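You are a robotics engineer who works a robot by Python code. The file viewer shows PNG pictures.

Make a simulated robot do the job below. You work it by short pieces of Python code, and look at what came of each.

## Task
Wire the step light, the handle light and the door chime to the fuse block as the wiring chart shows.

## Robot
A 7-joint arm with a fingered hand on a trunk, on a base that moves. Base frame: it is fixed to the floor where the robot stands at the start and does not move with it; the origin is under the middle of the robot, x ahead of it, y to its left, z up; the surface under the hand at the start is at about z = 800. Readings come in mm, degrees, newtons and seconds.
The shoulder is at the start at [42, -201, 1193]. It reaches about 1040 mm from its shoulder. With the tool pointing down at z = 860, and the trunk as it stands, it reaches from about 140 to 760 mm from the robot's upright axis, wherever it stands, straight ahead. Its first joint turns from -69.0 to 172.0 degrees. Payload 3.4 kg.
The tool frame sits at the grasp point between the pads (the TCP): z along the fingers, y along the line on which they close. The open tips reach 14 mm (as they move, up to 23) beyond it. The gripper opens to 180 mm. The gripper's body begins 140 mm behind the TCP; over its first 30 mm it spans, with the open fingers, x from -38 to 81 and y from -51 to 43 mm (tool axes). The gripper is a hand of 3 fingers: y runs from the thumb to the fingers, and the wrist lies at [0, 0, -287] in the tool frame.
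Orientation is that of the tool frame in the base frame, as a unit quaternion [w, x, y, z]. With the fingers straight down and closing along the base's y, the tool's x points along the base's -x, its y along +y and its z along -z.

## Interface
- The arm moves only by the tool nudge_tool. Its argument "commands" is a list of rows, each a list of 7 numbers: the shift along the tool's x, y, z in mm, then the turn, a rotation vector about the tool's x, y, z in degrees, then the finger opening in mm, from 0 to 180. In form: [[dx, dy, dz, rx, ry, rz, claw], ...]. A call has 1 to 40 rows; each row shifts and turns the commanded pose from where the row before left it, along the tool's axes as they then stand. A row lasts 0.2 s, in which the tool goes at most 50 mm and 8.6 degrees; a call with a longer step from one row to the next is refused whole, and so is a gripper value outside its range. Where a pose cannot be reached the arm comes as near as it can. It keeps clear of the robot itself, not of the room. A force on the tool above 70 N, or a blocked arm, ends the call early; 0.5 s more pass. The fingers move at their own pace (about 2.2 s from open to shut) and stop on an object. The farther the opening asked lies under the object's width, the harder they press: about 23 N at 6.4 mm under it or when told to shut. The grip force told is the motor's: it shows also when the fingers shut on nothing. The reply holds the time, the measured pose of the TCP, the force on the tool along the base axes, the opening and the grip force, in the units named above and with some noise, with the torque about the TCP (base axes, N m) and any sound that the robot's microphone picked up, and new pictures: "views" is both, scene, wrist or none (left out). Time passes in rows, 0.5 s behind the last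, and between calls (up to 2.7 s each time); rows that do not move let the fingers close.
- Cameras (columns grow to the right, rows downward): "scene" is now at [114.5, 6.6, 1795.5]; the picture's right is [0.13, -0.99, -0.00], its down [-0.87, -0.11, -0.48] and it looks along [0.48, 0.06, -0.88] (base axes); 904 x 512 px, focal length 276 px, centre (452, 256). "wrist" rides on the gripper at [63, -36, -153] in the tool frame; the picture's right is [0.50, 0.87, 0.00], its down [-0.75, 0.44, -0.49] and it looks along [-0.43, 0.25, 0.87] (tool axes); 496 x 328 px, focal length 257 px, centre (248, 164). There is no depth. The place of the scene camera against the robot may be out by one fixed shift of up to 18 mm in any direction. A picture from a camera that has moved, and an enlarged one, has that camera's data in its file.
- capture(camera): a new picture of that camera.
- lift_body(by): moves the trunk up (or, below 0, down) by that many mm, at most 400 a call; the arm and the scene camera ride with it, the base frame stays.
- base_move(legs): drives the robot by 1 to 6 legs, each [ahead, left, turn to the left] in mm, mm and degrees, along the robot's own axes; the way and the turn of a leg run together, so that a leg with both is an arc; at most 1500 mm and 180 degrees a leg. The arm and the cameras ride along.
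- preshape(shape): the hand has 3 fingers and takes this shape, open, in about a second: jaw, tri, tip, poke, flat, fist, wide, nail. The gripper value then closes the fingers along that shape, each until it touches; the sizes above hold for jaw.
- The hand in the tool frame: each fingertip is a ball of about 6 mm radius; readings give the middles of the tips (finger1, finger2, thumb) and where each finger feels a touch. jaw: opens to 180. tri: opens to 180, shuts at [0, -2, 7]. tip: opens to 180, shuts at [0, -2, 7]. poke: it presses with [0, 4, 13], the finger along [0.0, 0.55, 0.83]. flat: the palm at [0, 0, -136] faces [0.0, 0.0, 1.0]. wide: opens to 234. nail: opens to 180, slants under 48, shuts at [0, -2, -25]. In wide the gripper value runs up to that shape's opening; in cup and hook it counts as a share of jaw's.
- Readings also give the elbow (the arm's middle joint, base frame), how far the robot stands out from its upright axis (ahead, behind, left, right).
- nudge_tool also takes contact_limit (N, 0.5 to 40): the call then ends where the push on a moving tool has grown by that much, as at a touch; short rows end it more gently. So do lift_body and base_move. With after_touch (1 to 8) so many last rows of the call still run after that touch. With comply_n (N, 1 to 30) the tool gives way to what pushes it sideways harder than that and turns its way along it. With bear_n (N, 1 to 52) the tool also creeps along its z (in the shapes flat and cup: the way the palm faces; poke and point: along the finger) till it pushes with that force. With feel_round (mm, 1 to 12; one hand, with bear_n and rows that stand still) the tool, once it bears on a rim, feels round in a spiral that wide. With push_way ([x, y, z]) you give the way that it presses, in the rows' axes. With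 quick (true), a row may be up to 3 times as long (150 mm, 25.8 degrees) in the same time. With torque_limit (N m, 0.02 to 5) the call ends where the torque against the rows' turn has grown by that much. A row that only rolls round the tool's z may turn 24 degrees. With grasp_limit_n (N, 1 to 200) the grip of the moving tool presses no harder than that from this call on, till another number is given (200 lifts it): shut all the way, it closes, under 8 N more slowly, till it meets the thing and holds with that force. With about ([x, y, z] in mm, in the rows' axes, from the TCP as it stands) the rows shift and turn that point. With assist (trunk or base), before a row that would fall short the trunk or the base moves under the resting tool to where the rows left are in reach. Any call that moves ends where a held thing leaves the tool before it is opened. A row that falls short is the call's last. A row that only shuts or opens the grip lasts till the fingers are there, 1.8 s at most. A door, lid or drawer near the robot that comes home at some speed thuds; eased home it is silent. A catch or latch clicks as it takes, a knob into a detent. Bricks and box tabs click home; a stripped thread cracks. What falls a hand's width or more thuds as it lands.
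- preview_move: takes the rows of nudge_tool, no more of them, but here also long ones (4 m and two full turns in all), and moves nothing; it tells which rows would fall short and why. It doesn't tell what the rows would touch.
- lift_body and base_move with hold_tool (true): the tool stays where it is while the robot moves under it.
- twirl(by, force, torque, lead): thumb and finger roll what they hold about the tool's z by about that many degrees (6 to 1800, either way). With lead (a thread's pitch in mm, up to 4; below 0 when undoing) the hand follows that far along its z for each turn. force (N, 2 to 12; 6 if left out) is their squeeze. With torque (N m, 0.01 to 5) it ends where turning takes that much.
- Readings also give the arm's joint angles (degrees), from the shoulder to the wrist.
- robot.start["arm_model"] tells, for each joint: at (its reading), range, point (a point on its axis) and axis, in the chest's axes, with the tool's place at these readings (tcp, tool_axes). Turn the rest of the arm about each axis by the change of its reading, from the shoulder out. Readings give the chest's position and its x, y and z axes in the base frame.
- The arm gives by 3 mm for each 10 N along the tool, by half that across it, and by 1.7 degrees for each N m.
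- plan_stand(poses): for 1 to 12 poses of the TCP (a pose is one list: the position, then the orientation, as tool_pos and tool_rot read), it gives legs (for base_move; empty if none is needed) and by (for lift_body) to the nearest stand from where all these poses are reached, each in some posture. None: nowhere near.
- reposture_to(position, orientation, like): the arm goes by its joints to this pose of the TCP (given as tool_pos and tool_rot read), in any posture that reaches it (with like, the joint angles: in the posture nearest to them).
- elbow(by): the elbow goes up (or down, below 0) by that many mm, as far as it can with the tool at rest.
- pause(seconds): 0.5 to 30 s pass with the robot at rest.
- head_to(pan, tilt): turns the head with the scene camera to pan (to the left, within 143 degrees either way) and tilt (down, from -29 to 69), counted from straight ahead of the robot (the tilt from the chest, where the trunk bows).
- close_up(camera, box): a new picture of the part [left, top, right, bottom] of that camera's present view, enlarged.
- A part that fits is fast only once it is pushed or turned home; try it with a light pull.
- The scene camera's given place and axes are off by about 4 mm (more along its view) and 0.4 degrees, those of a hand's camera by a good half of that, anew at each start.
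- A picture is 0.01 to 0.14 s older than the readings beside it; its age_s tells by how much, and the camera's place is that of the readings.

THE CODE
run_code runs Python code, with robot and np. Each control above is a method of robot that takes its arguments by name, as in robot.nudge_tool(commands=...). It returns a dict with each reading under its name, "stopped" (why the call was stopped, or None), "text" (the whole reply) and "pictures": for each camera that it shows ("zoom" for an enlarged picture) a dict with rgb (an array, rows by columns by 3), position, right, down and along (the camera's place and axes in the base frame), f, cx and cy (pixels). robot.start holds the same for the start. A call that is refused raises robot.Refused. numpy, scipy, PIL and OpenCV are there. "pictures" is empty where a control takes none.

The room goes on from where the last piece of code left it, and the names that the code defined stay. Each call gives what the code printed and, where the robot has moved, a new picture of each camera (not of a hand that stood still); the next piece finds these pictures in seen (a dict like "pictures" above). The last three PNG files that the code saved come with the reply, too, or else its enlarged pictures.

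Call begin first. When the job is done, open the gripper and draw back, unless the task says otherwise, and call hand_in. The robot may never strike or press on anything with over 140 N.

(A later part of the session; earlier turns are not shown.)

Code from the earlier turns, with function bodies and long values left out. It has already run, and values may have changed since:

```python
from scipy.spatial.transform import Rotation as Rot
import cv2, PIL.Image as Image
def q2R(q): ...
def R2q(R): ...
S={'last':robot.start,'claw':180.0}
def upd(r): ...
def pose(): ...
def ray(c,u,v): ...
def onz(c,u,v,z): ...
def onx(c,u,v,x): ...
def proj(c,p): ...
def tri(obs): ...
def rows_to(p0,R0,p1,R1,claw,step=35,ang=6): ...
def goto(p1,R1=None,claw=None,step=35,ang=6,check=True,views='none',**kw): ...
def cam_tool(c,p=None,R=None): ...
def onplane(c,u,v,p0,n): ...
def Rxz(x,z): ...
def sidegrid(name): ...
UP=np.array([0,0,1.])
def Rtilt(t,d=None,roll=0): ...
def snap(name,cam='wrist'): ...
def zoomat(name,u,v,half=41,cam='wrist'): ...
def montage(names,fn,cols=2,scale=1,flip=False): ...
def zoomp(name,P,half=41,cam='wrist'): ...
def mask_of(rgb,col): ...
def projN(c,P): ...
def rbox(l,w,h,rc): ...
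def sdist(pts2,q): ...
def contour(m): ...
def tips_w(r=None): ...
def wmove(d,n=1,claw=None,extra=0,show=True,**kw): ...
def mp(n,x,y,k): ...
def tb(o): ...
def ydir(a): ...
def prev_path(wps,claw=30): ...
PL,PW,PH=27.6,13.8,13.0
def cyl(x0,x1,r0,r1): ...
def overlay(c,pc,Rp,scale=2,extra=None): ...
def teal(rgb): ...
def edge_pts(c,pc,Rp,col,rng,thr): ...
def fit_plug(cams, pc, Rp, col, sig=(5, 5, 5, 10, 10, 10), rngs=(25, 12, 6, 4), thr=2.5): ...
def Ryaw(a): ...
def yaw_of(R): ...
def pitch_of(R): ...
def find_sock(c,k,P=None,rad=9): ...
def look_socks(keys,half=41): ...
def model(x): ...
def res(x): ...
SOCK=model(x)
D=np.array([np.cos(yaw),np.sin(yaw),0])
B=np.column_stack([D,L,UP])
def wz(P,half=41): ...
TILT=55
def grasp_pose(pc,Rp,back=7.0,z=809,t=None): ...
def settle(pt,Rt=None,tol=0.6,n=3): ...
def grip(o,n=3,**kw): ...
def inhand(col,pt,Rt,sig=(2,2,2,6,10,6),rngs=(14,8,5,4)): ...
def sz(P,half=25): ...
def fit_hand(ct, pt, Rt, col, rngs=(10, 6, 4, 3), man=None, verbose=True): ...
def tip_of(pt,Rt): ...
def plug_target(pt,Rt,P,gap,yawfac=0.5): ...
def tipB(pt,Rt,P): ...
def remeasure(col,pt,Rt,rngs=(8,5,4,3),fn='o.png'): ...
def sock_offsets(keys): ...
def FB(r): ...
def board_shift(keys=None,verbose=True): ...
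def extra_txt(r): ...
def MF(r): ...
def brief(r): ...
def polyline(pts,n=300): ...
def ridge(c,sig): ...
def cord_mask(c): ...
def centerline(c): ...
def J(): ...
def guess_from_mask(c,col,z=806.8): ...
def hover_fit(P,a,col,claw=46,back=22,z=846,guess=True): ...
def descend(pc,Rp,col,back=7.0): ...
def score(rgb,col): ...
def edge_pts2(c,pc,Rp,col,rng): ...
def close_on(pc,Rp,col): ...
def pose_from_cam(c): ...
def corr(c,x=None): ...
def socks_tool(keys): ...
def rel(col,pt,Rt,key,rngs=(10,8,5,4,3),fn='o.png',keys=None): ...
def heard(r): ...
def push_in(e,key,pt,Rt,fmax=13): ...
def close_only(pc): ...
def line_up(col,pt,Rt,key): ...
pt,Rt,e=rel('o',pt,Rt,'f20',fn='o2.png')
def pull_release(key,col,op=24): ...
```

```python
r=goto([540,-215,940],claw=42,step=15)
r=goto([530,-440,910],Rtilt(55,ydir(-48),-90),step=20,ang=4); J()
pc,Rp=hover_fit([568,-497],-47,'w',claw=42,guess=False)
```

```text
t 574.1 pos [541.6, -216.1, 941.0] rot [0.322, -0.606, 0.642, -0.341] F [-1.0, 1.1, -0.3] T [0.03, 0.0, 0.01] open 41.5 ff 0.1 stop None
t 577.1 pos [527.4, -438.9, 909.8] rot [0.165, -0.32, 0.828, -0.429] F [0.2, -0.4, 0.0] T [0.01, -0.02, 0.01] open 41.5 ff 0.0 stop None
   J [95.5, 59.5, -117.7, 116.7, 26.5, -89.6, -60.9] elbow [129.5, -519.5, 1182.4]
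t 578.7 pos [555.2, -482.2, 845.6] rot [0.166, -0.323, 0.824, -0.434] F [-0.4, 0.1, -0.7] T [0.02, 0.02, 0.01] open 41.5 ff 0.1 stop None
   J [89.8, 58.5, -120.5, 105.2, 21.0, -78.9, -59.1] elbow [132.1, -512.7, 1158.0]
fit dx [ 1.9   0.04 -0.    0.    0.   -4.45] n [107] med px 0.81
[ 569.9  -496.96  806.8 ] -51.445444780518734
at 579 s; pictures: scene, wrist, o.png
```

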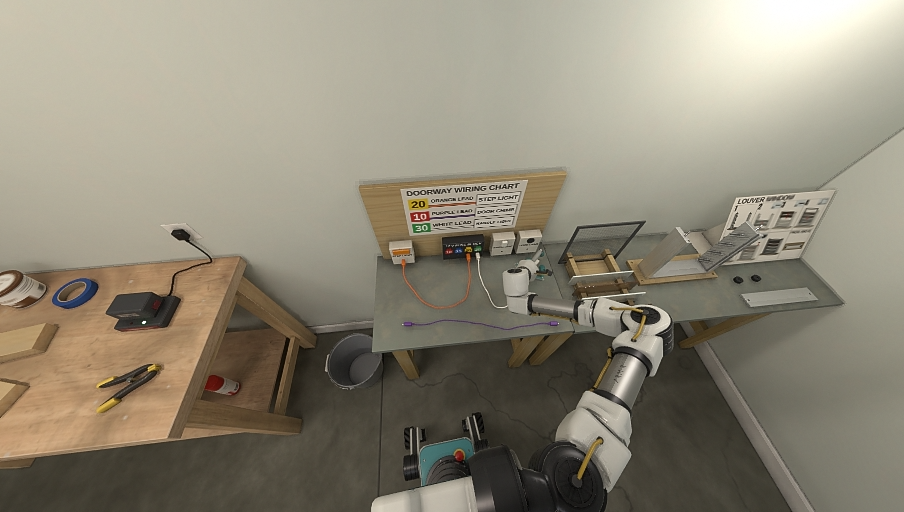

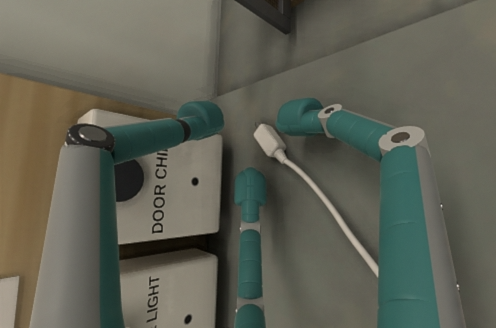

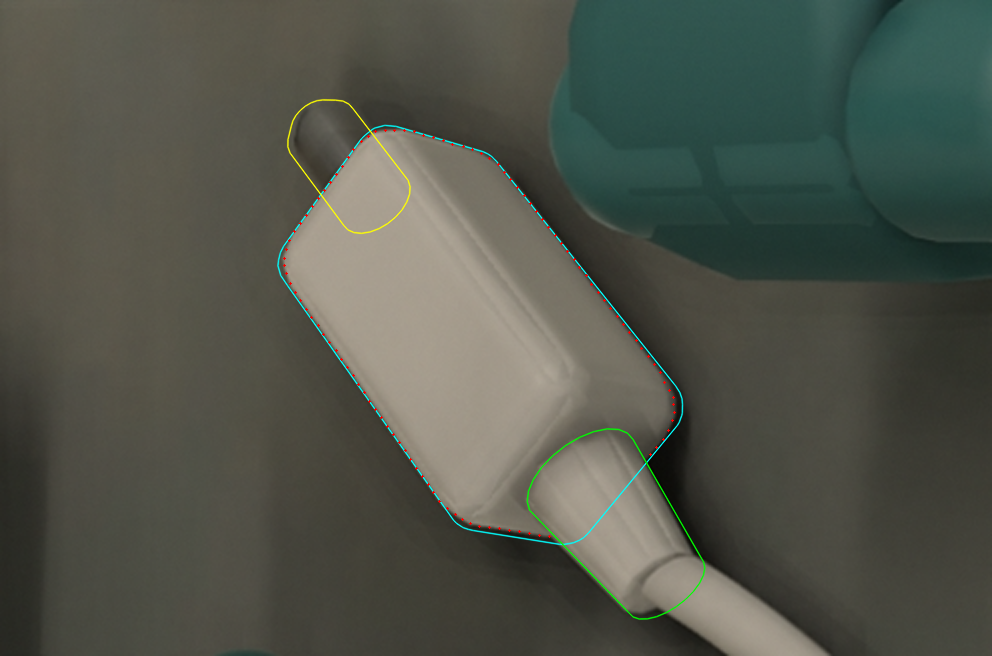

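```python
pc,Rp=descend(pc,Rp,'w',back=8.5)
tp=(tips_w()-pc)@Ryaw(yaw_of(Rp))
if abs(tp[:2,0].mean()+6.5)<2.5 and abs(tp[:2,1].mean())<2.5:
    grip(20); wmove([0,0,-1.5],n=2); grip(12); r=grip(6.5)
    p,R=pose(); pt=R.T@(pc-p)+[0,1,2.5]; pt[0]=0
    t=np.radians(TILT); Rn=Rxz([0,-np.cos(t),np.sin(t)],[0,-np.sin(t),-np.cos(t)]); Rt=Rn@Rot.from_euler('y',5,degrees=True).as_matrix()
    r=wmove([-10,5,40],n=8,extra=1); print(r['fingertips'])
    pt,Rt=remeasure('w',pt,Rt,rngs=(16,12,10,8,6,4,3),fn='o2.png')
```

```text
t 580.3 pos [566.0, -491.0, 831.8] rot [0.153, -0.295, 0.836, -0.436] F [0.3, -0.7, -0.2] T [-0.04, -0.01, -0.01] open 25.2 ff 0.1 stop None
t 580.9 pos [565.4, -492.1, 831.2] rot [0.152, -0.292, 0.838, -0.435] F [-0.3, 0.6, 0.5] T [0.02, 0.03, -0.01] open 27.4 ff 0.1 stop None
t 584.6 pos [565.7, -492.1, 819.1] rot [0.152, -0.292, 0.838, -0.435] F [-0.7, 0.8, 2.4] T [-0.04, 0.0, 0.01] open 26.7 ff 0.1 stop stopped in row 16: the force on the tool changed by as much as was asked; the commanded pose now lies on the row's line, as far along as the tool got
[[19.4, 15.6, 12.1], [-19.1, 14.4, 11.8], None]
fit dx [-0.2  -1.37 -0.    0.    0.    0.3 ] n [106] med px 1.04
[ 569.7  -498.33  806.8 ] -51.14307971774179
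tips in plug frame [[ -6.39 -16.7   -0.58]
 [ -7.02  18.9   -0.42]
 [ 10.31   0.86  25.43]]
t 586.0 pos [565.9, -492.4, 818.7] rot [0.152, -0.292, 0.838, -0.435] F [0.4, -0.2, 0.5] T [0.03, 0.0, 0.0] open 21.2 ff 0.0 stop None
   tips [[14.2, 8.7, 7.2], [-14.1, 7.2, 6.5], [0.0, -16.9, 6.5]] touch None
t 586.9 pos [564.4, -491.8, 817.9] rot [0.152, -0.292, 0.838, -0.435] F [-0.2, 0.6, 0.2] T [-0.02, 0.03, 0.01] open 21.8 ff 0.0 stop None
t 588.4 pos [564.3, -491.9, 817.5] rot [0.152, -0.292, 0.838, -0.435] F [0.5, -0.9, 0.4] T [-0.01, -0.03, 0.05] open 16.9 ff 18.0 stop None
   tips [[10.2, 2.6, 5.0], [-11.1, 3.5, 5.6], [-0.3, -5.7, 2.9]] touch [[6.5, 2.6, 4.9], [-6.6, 3.2, 5.0], [-0.3, -1.8, 5.9]]
t 589.2 pos [564.3, -491.9, 817.5] rot [0.152, -0.292, 0.838, -0.435] F [0.5, -0.1, 0.0] T [0.02, 0.01, 0.0] open 16.1 ff 23.1 stop None
   tips [[10.2, 2.6, 5.0], [-9.2, 3.5, 4.8], [0.5, -4.7, 1.9]] touch [[7.4, 2.5, 5.1], [-7.5, 4.1, 4.3], [-0.3, -3.1, 5.8]]
t 591.3 pos [558.3, -485.7, 858.3] rot [0.152, -0.292, 0.838, -0.435] F [-0.8, -0.3, 0.9] T [0.03, 0.0, -0.02] open 16.1 ff 23.0 stop None
[[9.2, 4.0, 5.5], [-9.2, 3.5, 4.8], [0.0, -3.8, 2.9]]
in hand [ 0.64  4.1  14.53] roll,pitch-down,yaw [-1.87 10.02  0.58] n [63, 24] med px 0.52 pin tip [ 0.47 -5.61 35.38]
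   world yaw-D -47.1 pitch -10.1
at 591 s; pictures: scene, wrist, o.png, o2.png
```

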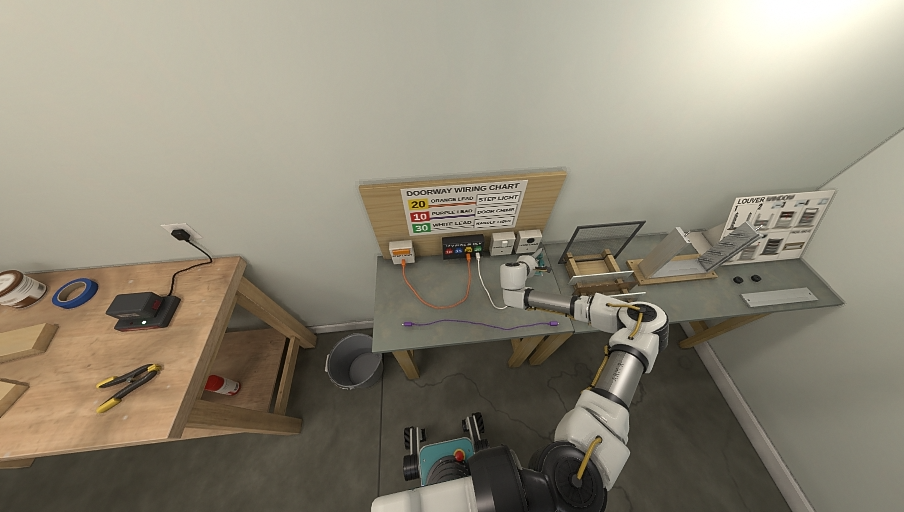

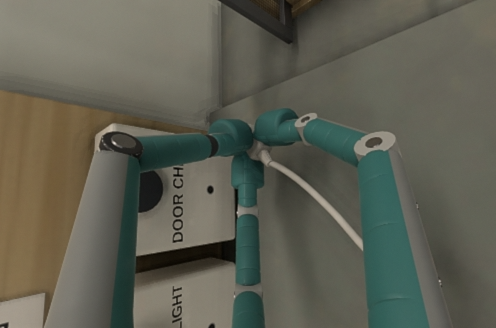

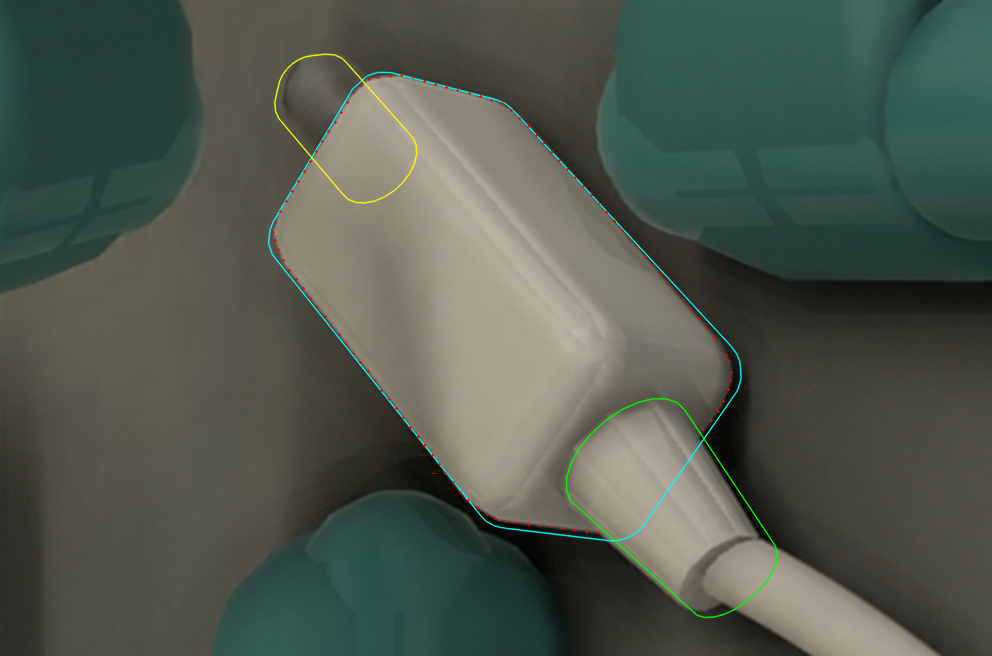

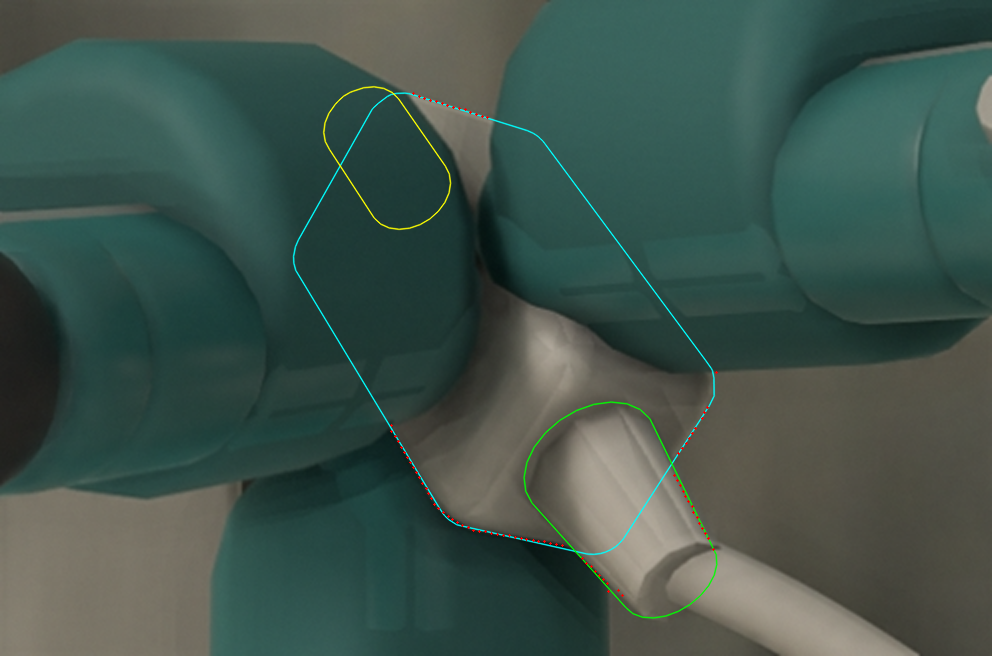

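```python
r=goto([560,-420,868],Rtilt(62,ydir(-25),-90),step=8,ang=3); J()
r=goto([565,-350,862],Rtilt(64,D,-90),step=8,ang=3); J()
pt,Rt=remeasure('w',pt,Rt,rngs=(12,10,8,6,4,3),fn='o2.png')
pt,Rt,e=line_up('w',pt,Rt,'handle')
```

```text
t 593.8 pos [559.0, -420.9, 866.4] rot [0.278, -0.46, 0.724, -0.432] F [-0.2, 0.4, 1.6] T [-0.01, -0.04, -0.03] open 14.9 ff 23.4 stop None
   J [89.5, 65.4, -123.8, 112.8, -0.1, -66.2, -63.1] elbow [93.4, -537.8, 1156.6]
t 596.2 pos [565.4, -350.0, 862.7] rot [0.362, -0.577, 0.621, -0.389] F [-0.3, -0.1, -0.2] T [0.02, 0.01, 0.0] open 14.9 ff 23.2 stop None
   J [84.5, 69.0, -120.7, 111.1, -16.5, -46.9, -65.3] elbow [68.1, -545.3, 1145.4]
in hand [-0.16  4.62 16.46] roll,pitch-down,yaw [-1.42  9.81 -0.32] n [54, 25] med px 0.37 pin tip [ 0.02 -5.17 37.27]
   world yaw-D -0.6 pitch -0.6
t 597.3 pos [569.8, -351.6, 855.0] rot [0.363, -0.579, 0.615, -0.392] F [-0.1, 0.4, 0.6] T [0.03, -0.01, -0.02] open 14.7 ff 22.8 stop None
in hand [ 0.29  4.7  15.97] roll,pitch-down,yaw [-0.79  7.3  -0.54] n [55, 24] med px 0.53 pin tip [ 0.53 -6.   36.33]
   world yaw-D -0.3 pitch 2.3
   sockets ['f15', 'f10', 'handle'] shift [ 0.19 -0.02  0.01] TIP-HOLE [-25.81  -1.12   0.67]
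t 599.4 pos [582.1, -352.3, 855.7] rot [0.355, -0.586, 0.624, -0.377] F [1.0, -0.4, 0.0] T [0.0, 0.01, 0.02] open 14.2 ff 22.6 stop None
in hand [ 0.29  4.69 16.02] roll,pitch-down,yaw [-1.02  7.12 -0.57] n [62, 26] med px 0.50 pin tip [ 0.55 -6.07 36.35]
   world yaw-D -0.2 pitch 0.2
   sockets ['f15', 'f10', 'handle'] shift [0.59 0.05 0.39] TIP-HOLE [-13.64   0.51   0.39]
[[9.5, 2.5, 4.7], [-9.8, 3.6, 6.2], [-0.3, -2.9, 3.0]]
at 600 s; pictures: scene, wrist, o2.png, o.png
```

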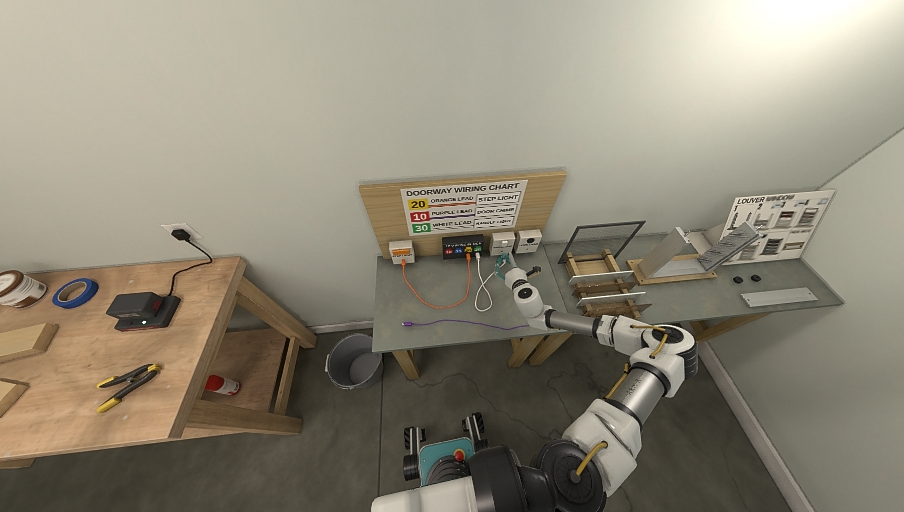

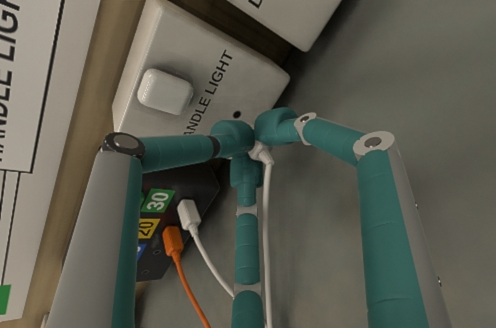

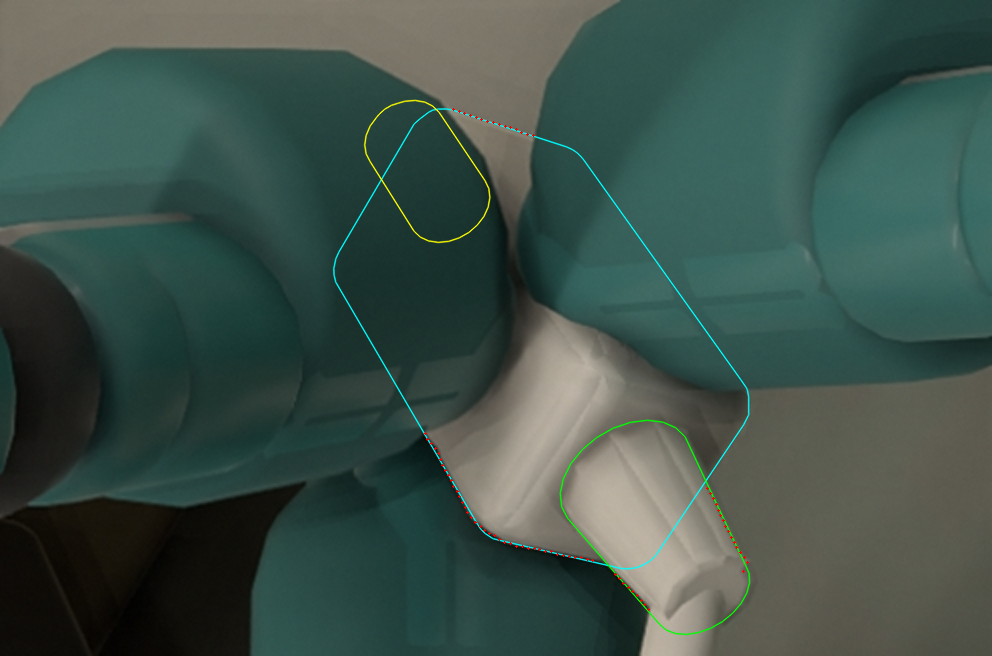

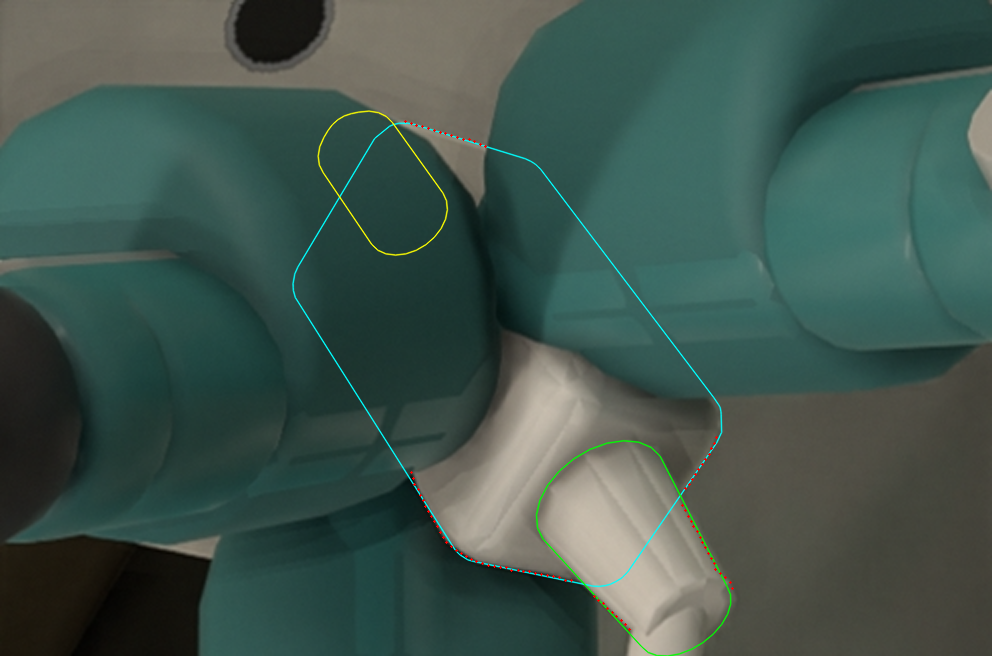

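```python
ok=push_in(e,'handle',pt,Rt); print(ok)
pt_,Rt_,e_=rel('w',pt,Rt,'handle')
```

```text
near [-5.1 -0.4 -1.5]
touch [ 1.6  0.8 -1.9] [-3.4 -0.4 -1.2] False []
0 [ 3.   0.5 -1.3] [-3.4  0.1 -0.1] 13.7 []
1 [ 3.5  0.7 -1.8] [-4.8 -0.4  0.5] 12.9 []
2 [ 4.9  0.7 -0.7] [-6.4 -0.   0.6] 13.2 []
3 [ 5.6  1.7 -1.2] [-8.7 -0.5  1.3] 11.6 []
4 [7.  0.6 0.2] [-11.2  -0.2   2.2] 11.6 []
5 [ 6.7  1.8 -0.2] [-13.3  -0.5   3.2] 11.7 []
False
in hand [-4.66 10.6  27.89] roll,pitch-down,yaw [ 6.75 -3.87 -8.25] n [46, 17] med px 0.63 pin tip [-1.27 -3.53 45.72]
   world yaw-D -8.2 pitch 10.5
   sockets ['f15', 'f10'] shift [ 0.66 -0.51 -0.53] TIP-HOLE [14.2   2.05 -5.95]
at 613 s; pictures: scene, wrist, o.png
```

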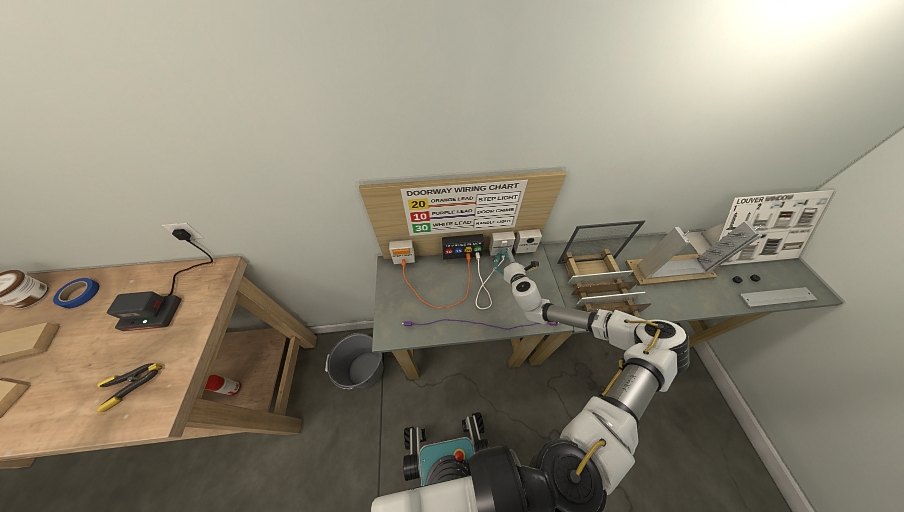

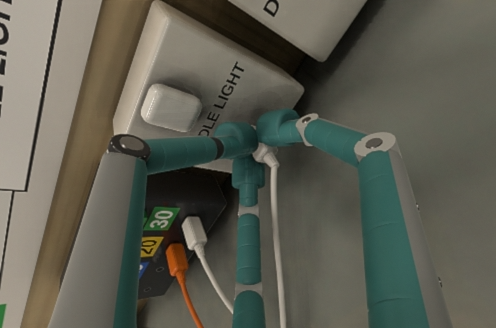

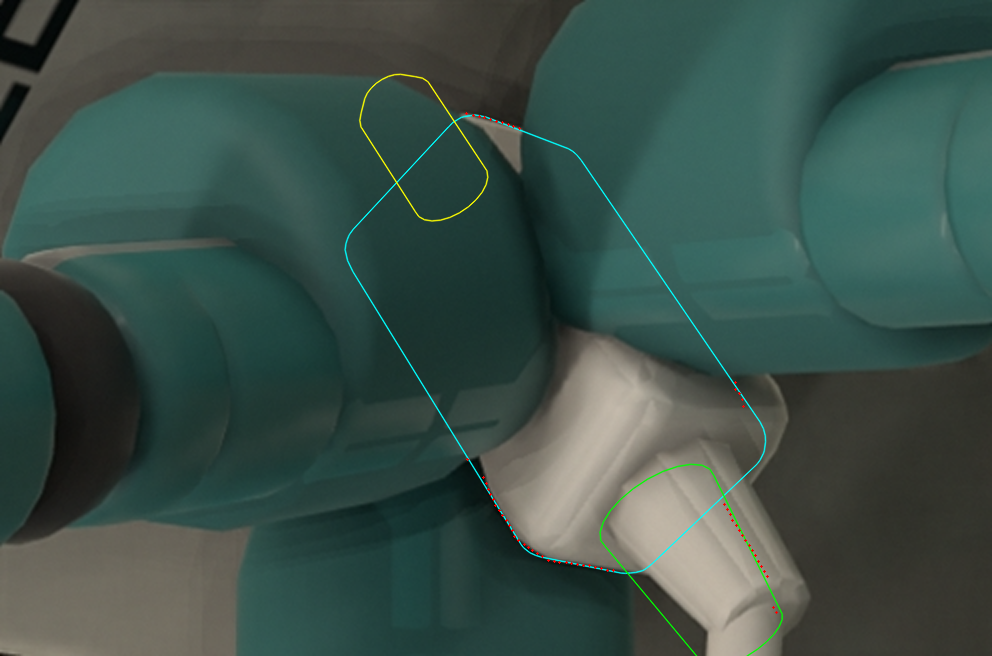

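```python
pt_,Rt_,e_=rel('w',pt+[0.3,2.8,-0.8],Rt@Rot.from_euler('y',3,degrees=True).as_matrix(),'handle',rngs=(12,10,8,5,4,3)); print(S['last']['fingertips'],S['last'].get('touch'))
```

```text
in hand [ 0.73  7.56 14.86] roll,pitch-down,yaw [-0.63  4.22 -0.94] n [64, 32] med px 0.50 pin tip [ 1.12 -4.21 34.61]
   world yaw-D -0.5 pitch 3.0
   sockets ['f15', 'f10'] shift [ 0.66 -0.51 -0.53] TIP-HOLE [ 4.7  -0.39 -0.17]
[[10.3, 4.2, 6.7], [-9.8, 5.7, 6.4], [0.1, 0.2, 2.9]] [[7.1, 5.4, 5.4], [-6.8, 4.3, 5.9], [0.0, 3.1, 5.3]]
at 613 s; pictures: o.png
```

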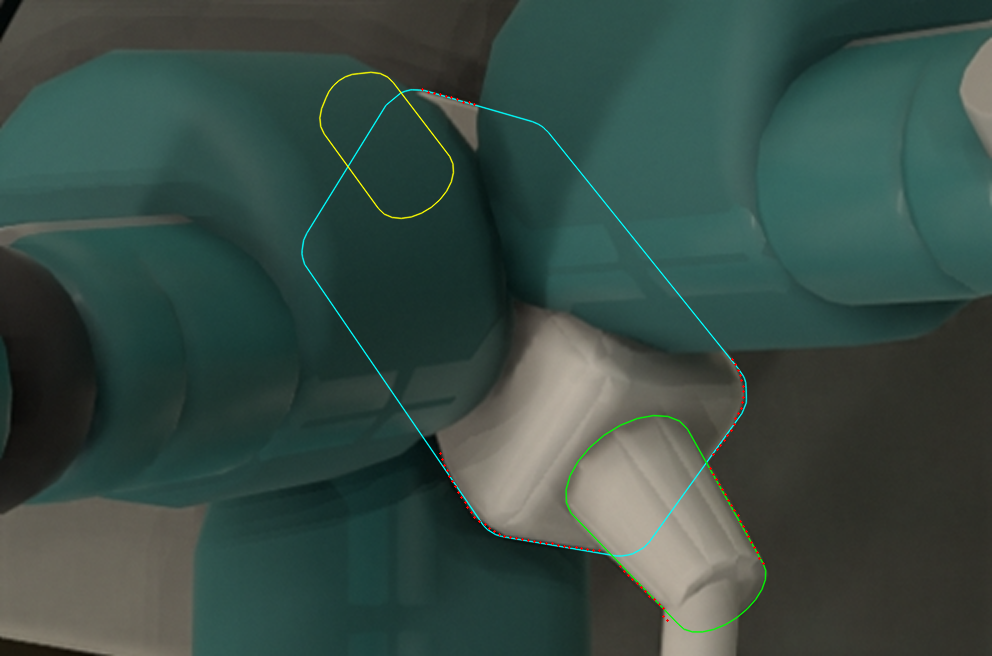

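```python
pt,Rt=pt_,Rt_
def push_more(e,fmax=16,n=10):
    p0=pose()[0]; dep=lambda: (B.T@(pose()[0]-p0)+e).round(1); snapd=False; r=S['last']
    for i in range(n):
        F=MF(r); lat=np.array([0,F[1],F[2]]); lat=np.where(abs(lat)>0.8,lat*0.4,0)
        r=wmove(B@(lat+[1.2 if F[0]>-13 else 0.6,0,0]),n=2,extra=3,show=False); print(i,dep(),MF(r),r['opening'],heard(r)); snapd|=bool(heard(r))
        if MF(r)[0]<-(14 if snapd else fmax): break
    return snapd
r=wmove([0,0,1.5],n=2,extra=3,show=False); print(MF(r),heard(r))
print(push_more(e_))
pt_,Rt_,e_=rel('w',pt,Rt,'handle',rngs=(12,10,8,5,4,3))
```

```text
[-12.3  -0.9   3. ] []
0 [ 7.4 -2.   1.4] [-9.3 -0.1  1.8] 10.9 ['heard: snap']
1 [ 9.2 -1.   0.7] [-9.1 -0.3  1.6] 11.0 []
2 [ 9.3 -1.2  1.9] [-9.9 -0.2  1.3] 11.0 []
3 [ 9.8 -1.1  2.2] [-11.5   0.    0.7] 12.0 []
4 [ 9.7 -1.2  2.7] [-12.2  -0.8   0.8] 12.1 []
5 [10.  -1.1  2.8] [-14.3  -1.2   1.2] 11.5 []
True
in hand [ 0.91  9.04 13.43] roll,pitch-down,yaw [-0.95  9.32 -0.31] n [67, 26] med px 0.48 pin tip [ 1.07 -0.93 34.15]
   world yaw-D -0.1 pitch -2.2
   sockets ['f15', 'f10'] shift [0.49 0.16 1.07] TIP-HOLE [ 8.85 -0.11 -0.5 ]
at 622 s; pictures: scene, wrist, o.png
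```

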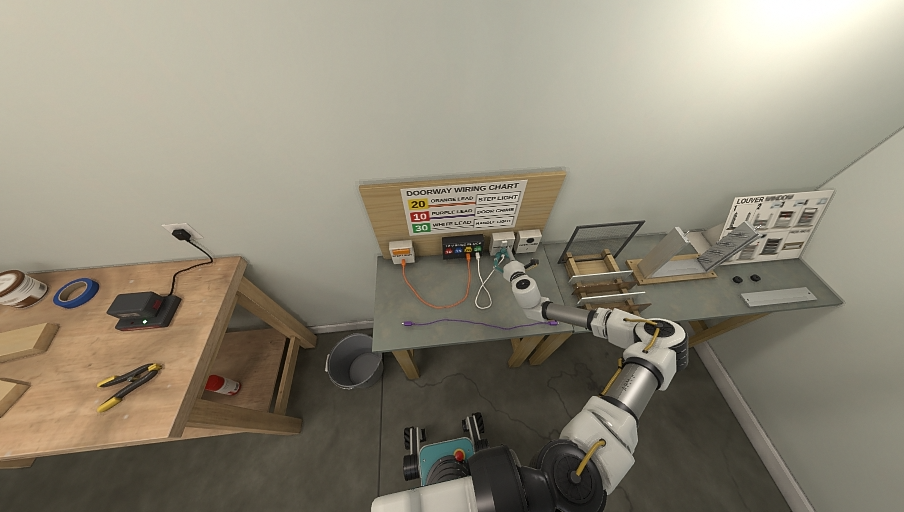

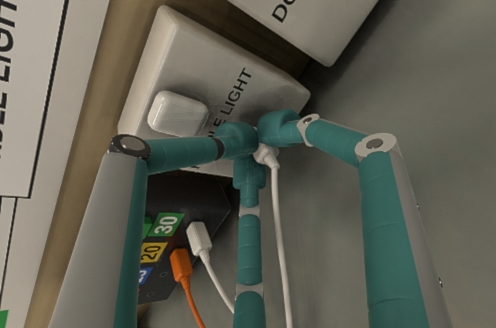

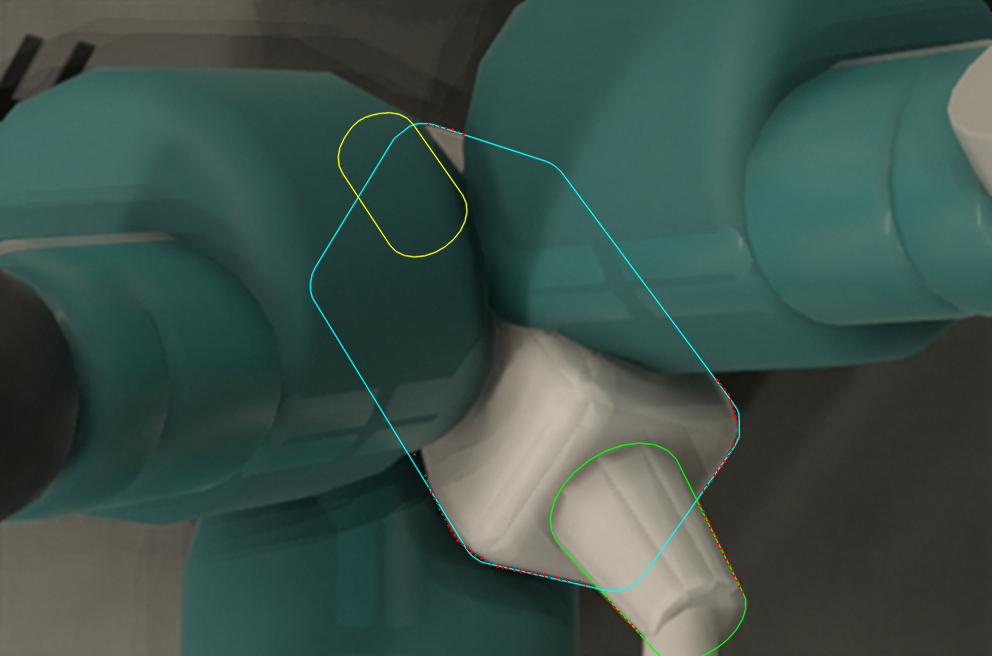

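```python
pull_release('handle','w',op=26)
```

```text
pull 5 [ 3.8  0.3 -0.5] [607.1, -353.6, 857.8]
neutral [-0.3 -0.3  0.1]
t 634.2 pos [607.8, -354.1, 857.9] rot [0.354, -0.586, 0.624, -0.377] F [0.3, 0.1, -0.4] T [0.03, 0.01, 0.0] open 17.5 ff 0.2 stop None
   tips [[12.3, 6.2, 6.2], [-13.9, 5.7, 6.4], [0.1, -4.4, 3.7]] touch None
t 635.2 pos [607.8, -354.1, 857.0] rot [0.354, -0.586, 0.624, -0.377] F [-2.0, 1.0, -0.5] T [0.01, -0.01, 0.03] open 25.3 ff 0.1 stop None
   tips [[17.6, 8.4, 7.2], [-17.2, 9.8, 6.8], [-0.5, -18.1, 6.8]] touch [None, None, [1.8, -18.9, 13.3]]
t 636.9 pos [601.3, -351.9, 866.0] rot [0.354, -0.586, 0.624, -0.377] F [-2.9, 0.3, -2.1] T [-0.04, -0.01, -0.03] open 25.6 ff 0.1 stop stopped in row 6: the force on the tool changed by as much as was asked; the commanded pose now lies on the row's line, as far along as the tool got
at 637 s; pictures: scene, wrist
```

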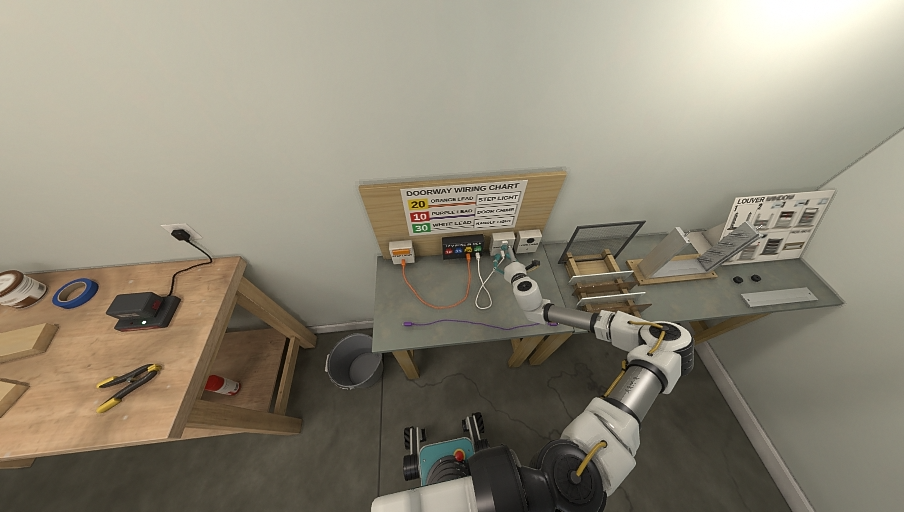

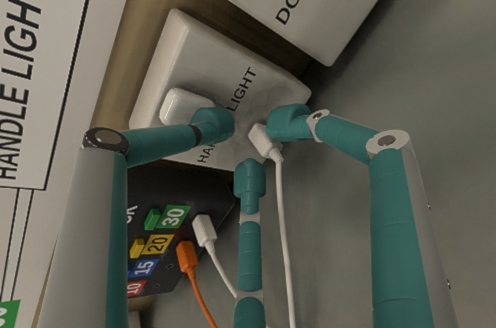

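```python
print(S['last'].get('touch'))
r=wmove(-D*18,n=6); r=wmove(-D*15+UP*25,n=5,contact_limit=3)
grip(60,n=2)
key,col='handle','w'
c=wz(SOCK[key]-D*15+UP*12,half=65)
pc,Rp,E=fit_plug([c],SOCK[key]-D*PL/2,B,col,sig=(3,1,1,5,3,3),rngs=(10,8,6,4))
print('front face rel hole',B.T@(pc+Rp[:,0]*PL/2-SOCK[key]),'pitch',pitch_of(Rp))
Image.fromarray(cv2.resize(c['rgb'],None,fx=2,fy=2,interpolation=cv2.INTER_CUBIC)).save('o.png')
```

```text
[None, None, [-0.1, -28.0, 4.1]]
t 638.8 pos [585.1, -350.6, 865.8] rot [0.354, -0.586, 0.624, -0.377] F [0.0, -0.2, 1.1] T [0.02, -0.01, 0.0] open 26.3 ff 0.1 stop None
t 640.4 pos [569.5, -350.0, 890.3] rot [0.354, -0.586, 0.624, -0.377] F [0.3, 0.4, 0.4] T [0.05, 0.01, 0.0] open 26.3 ff 0.1 stop None
t 641.3 pos [569.6, -349.9, 890.8] rot [0.354, -0.586, 0.624, -0.377] F [-0.5, 0.8, -0.5] T [0.01, 0.0, 0.0] open 59.1 ff 0.0 stop None
   tips [[31.4, 18.3, 7.4], [-30.5, 18.0, 7.2], [-0.4, -36.1, 8.3]] touch None
fit dx [ 0.57 -0.43  0.78 -1.18 -1.67  0.07] n [105] med px 0.37
front face rel hole [ 0.59 -0.37  1.18] pitch 1.6667051452239232
at 641 s; pictures: scene, wrist, o.png
```

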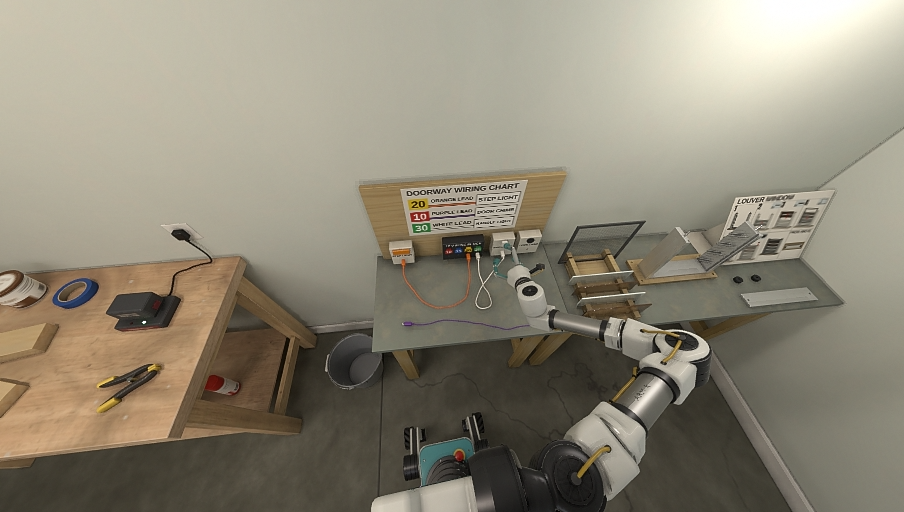

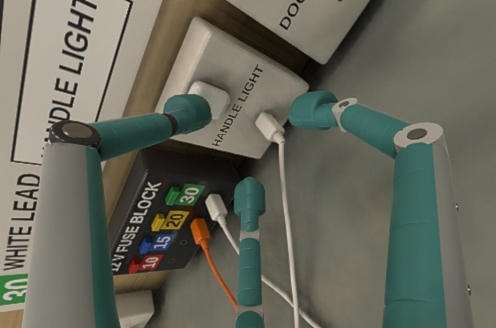

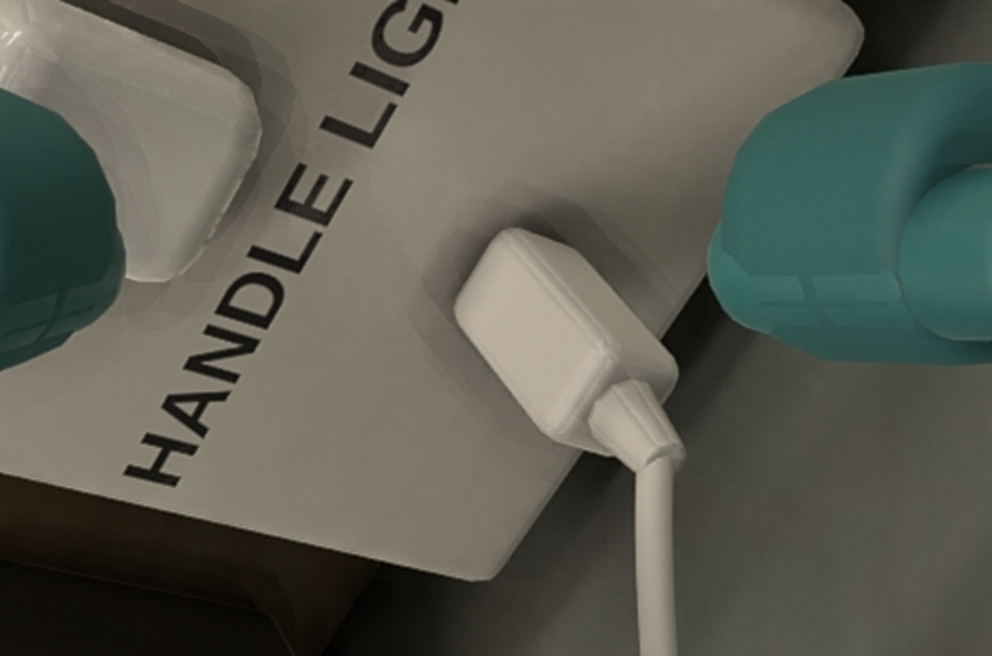

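```python
r=goto([520,-360,940],claw=44,step=15)
r=upd(robot.elbow(by=70)); J()
r=goto([420,-400,920],Rtilt(55,ydir(-60),-90),step=20,ang=4); J()
r=goto([315,-425,880],Rtilt(55,ydir(-98),-90),step=20,ang=4); J()
pc,Rp=hover_fit([299,-462],-99,'p')
```

```text
t 642.8 pos [521.0, -359.6, 941.0] rot [0.354, -0.586, 0.624, -0.377] F [-0.5, 0.6, 0.4] T [0.01, 0.01, -0.02] open 42.2 ff 0.1 stop None
   J [106.4, 77.3, -136.5, 124.3, -6.7, -47.4, -74.5] elbow [16.4, -570.2, 1202.9]
t 647.9 pos [419.3, -402.4, 919.4] rot [0.12, -0.23, 0.856, -0.447] F [0.8, 0.8, 0.1] T [0.0, 0.0, 0.0] open 42.2 ff 0.0 stop None
   J [93.7, 57.6, -116.6, 131.4, 34.1, -112.1, -43.8] elbow [140.7, -510.7, 1182.9]
t 650.3 pos [315.6, -424.0, 879.7] rot [-0.031, 0.062, 0.885, -0.461] F [0.6, -1.0, -0.3] T [0.01, 0.01, 0.02] open 42.2 ff 0.1 stop None
   J [103.4, 47.7, -128.3, 124.7, 73.1, -116.0, -3.3] elbow [185.3, -467.4, 1222.1]
t 651.5 pos [301.5, -440.3, 846.9] rot [-0.036, 0.07, 0.885, -0.46] F [0.8, 0.4, -0.2] T [-0.02, -0.04, 0.0] open 44.8 ff 0.0 stop None
   J [100.1, 49.3, -130.3, 123.8, 69.2, -113.6, -2.5] elbow [179.4, -476.0, 1204.4]
fit dx [-0.37 -7.17 -0.    0.    0.   -0.01] n [107] med px 0.77
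[ 299.53 -466.7   806.8 ] -99.01148732228386
at 652 s; pictures: scene, wrist, o.png
```

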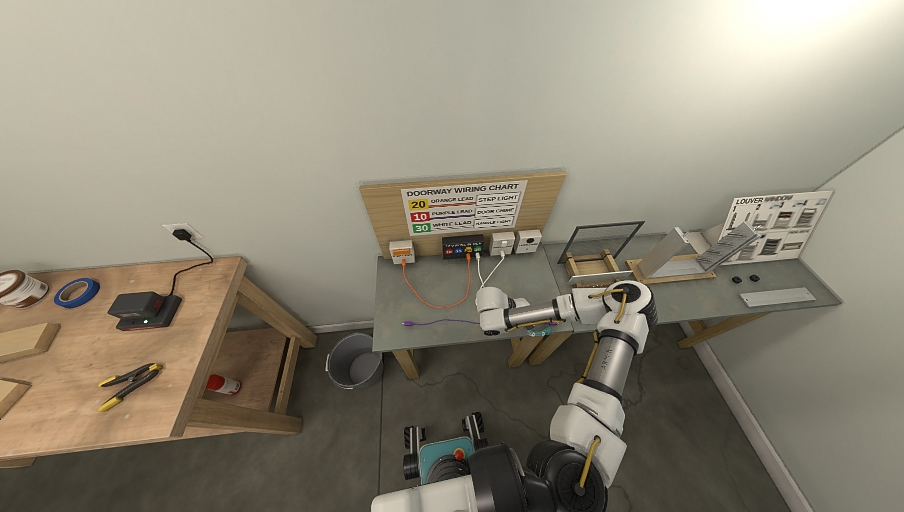

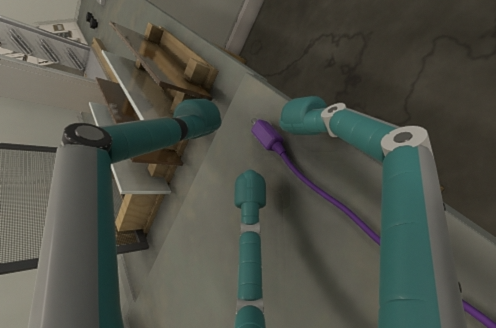

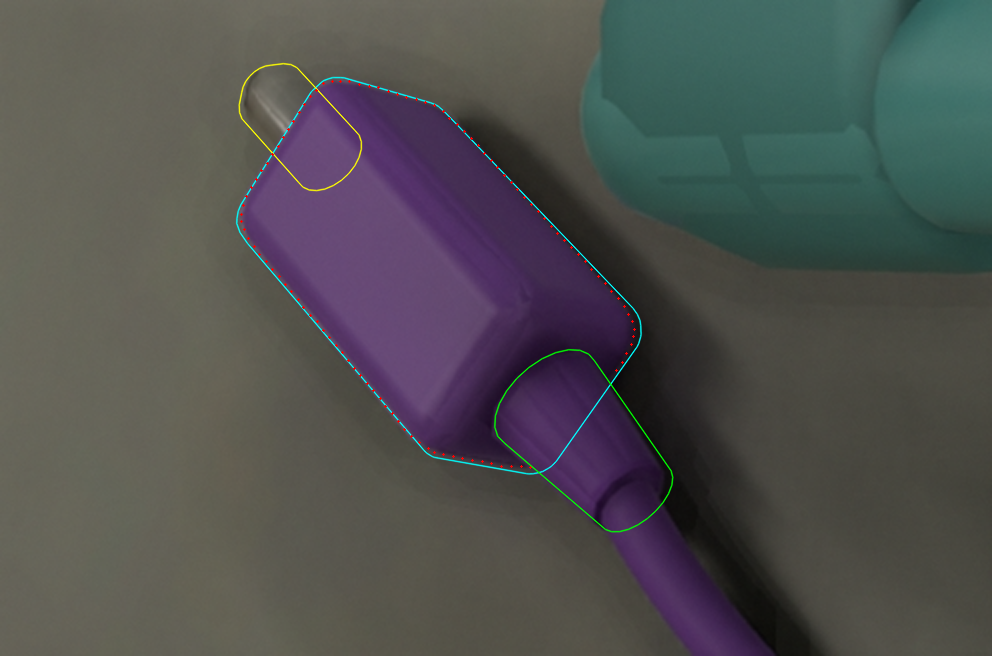

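```python
def pick(pc,Rp,col,back=7.2,lift=(0,0,40)):
    pc,Rp=descend(pc,Rp,col,back=back)
    tp=(tips_w()-pc)@Ryaw(yaw_of(Rp))
    if not(abs(tp[:2,0].mean()+8)<1.8 and abs(tp[:2,1].mean())<2.5): print('NOT CLOSING'); return pc,Rp,None,None
    return (pc,Rp,*close_lift(pc,col,lift))
def close_lift(pc,col,lift=(0,0,40)):
    grip(20); wmove([0,0,-1.5],n=2); grip(12); r=grip(6.5)
    p,R=pose(); pt=R.T@(pc-p)+[0,0,2.5]; pt[0]=0
    t=np.radians(TILT); Rn=Rxz([0,-np.cos(t),np.sin(t)],[0,-np.sin(t),-np.cos(t)]); Rt=Rn@Rot.from_euler('y',6,degrees=True).as_matrix()
    r=wmove(list(lift),n=8,extra=1); print(r['fingertips'])
    return remeasure(col,pt,Rt,rngs=(16,12,10,8,6,4,3),fn='o2.png')
pc,Rp,pt,Rt=pick(pc,Rp,'p',lift=(10,0,40))
```

```text
t 653.1 pos [301.4, -458.9, 829.9] rot [-0.035, 0.071, 0.885, -0.46] F [0.2, -0.4, 0.9] T [0.02, 0.03, 0.0] open 25.5 ff 0.1 stop None
t 654.2 pos [299.9, -458.6, 832.1] rot [-0.037, 0.069, 0.883, -0.463] F [-0.3, -0.5, 0.4] T [-0.05, -0.02, 0.03] open 27.1 ff 0.2 stop None
t 658.1 pos [299.7, -459.7, 819.4] rot [-0.037, 0.069, 0.883, -0.463] F [0.9, -0.2, 1.9] T [0.02, 0.01, 0.0] open 27.9 ff 0.1 stop stopped in row 16: the force on the tool changed by as much as was asked; the commanded pose now lies on the row's line, as far along as the tool got
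[[25.0, 18.1, 6.9], [-25.1, 17.6, 7.5], None]
fit dx [ 0.78 -0.69 -0.    0.    0.    0.12] n [107] med px 0.96
[ 300.31 -467.39  806.8 ] -98.88927044661295
tips in plug frame [[ -7.89 -19.11  -0.02]
 [ -7.18  16.19   0.7 ]
 [ 10.15  -1.8   24.95]]
t 659.6 pos [299.9, -459.4, 819.0] rot [-0.037, 0.069, 0.883, -0.463] F [0.2, 0.1, 0.0] T [0.02, -0.01, -0.01] open 19.9 ff 0.2 stop None
   tips [[13.7, 9.8, 7.6], [-14.1, 8.1, 8.3], [0.4, -17.0, 5.9]] touch None
t 660.6 pos [299.7, -460.1, 818.1] rot [-0.037, 0.069, 0.883, -0.463] F [0.2, 0.7, 0.6] T [0.01, -0.01, 0.0] open 19.3 ff 0.1 stop None
t 662.2 pos [299.7, -460.1, 817.8] rot [-0.037, 0.069, 0.883, -0.463] F [-0.5, -0.2, -0.6] T [-0.01, 0.0, 0.01] open 17.2 ff 17.9 stop None
   tips [[9.9, 2.2, 4.6], [-9.2, 3.5, 4.8], [0.3, -5.4, 2.2]] touch [[7.0, 2.6, 4.7], [-6.5, 2.9, 5.3], [-0.1, -2.9, 5.0]]
t 663.0 pos [299.7, -460.1, 817.8] rot [-0.037, 0.069, 0.883, -0.463] F [0.6, -0.5, -0.3] T [0.0, 0.0, -0.03] open 16.8 ff 22.8 stop None
   tips [[9.9, 2.2, 4.6], [-9.2, 3.5, 4.8], [-0.4, -5.5, 2.9]] touch [[6.7, 2.7, 5.0], [-7.4, 3.0, 5.2], [0.2, -2.5, 5.5]]
t 665.2 pos [309.6, -459.5, 858.5] rot [-0.037, 0.069, 0.883, -0.463] F [-0.4, 0.4, -0.5] T [0.04, 0.0, -0.01] open 16.0 ff 22.9 stop None
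[[9.3, 4.1, 4.9], [-10.3, 4.6, 5.1], [-0.4, -5.5, 2.9]]
in hand [ 0.58  3.06 15.69] roll,pitch-down,yaw [-0.34  6.34  0.04] n [72, 31] med px 0.43 pin tip [ 0.57 -7.97 35.87]
   world yaw-D -95.0 pitch -6.0
at 665 s; pictures: scene, wrist, o.png, o2.png
```

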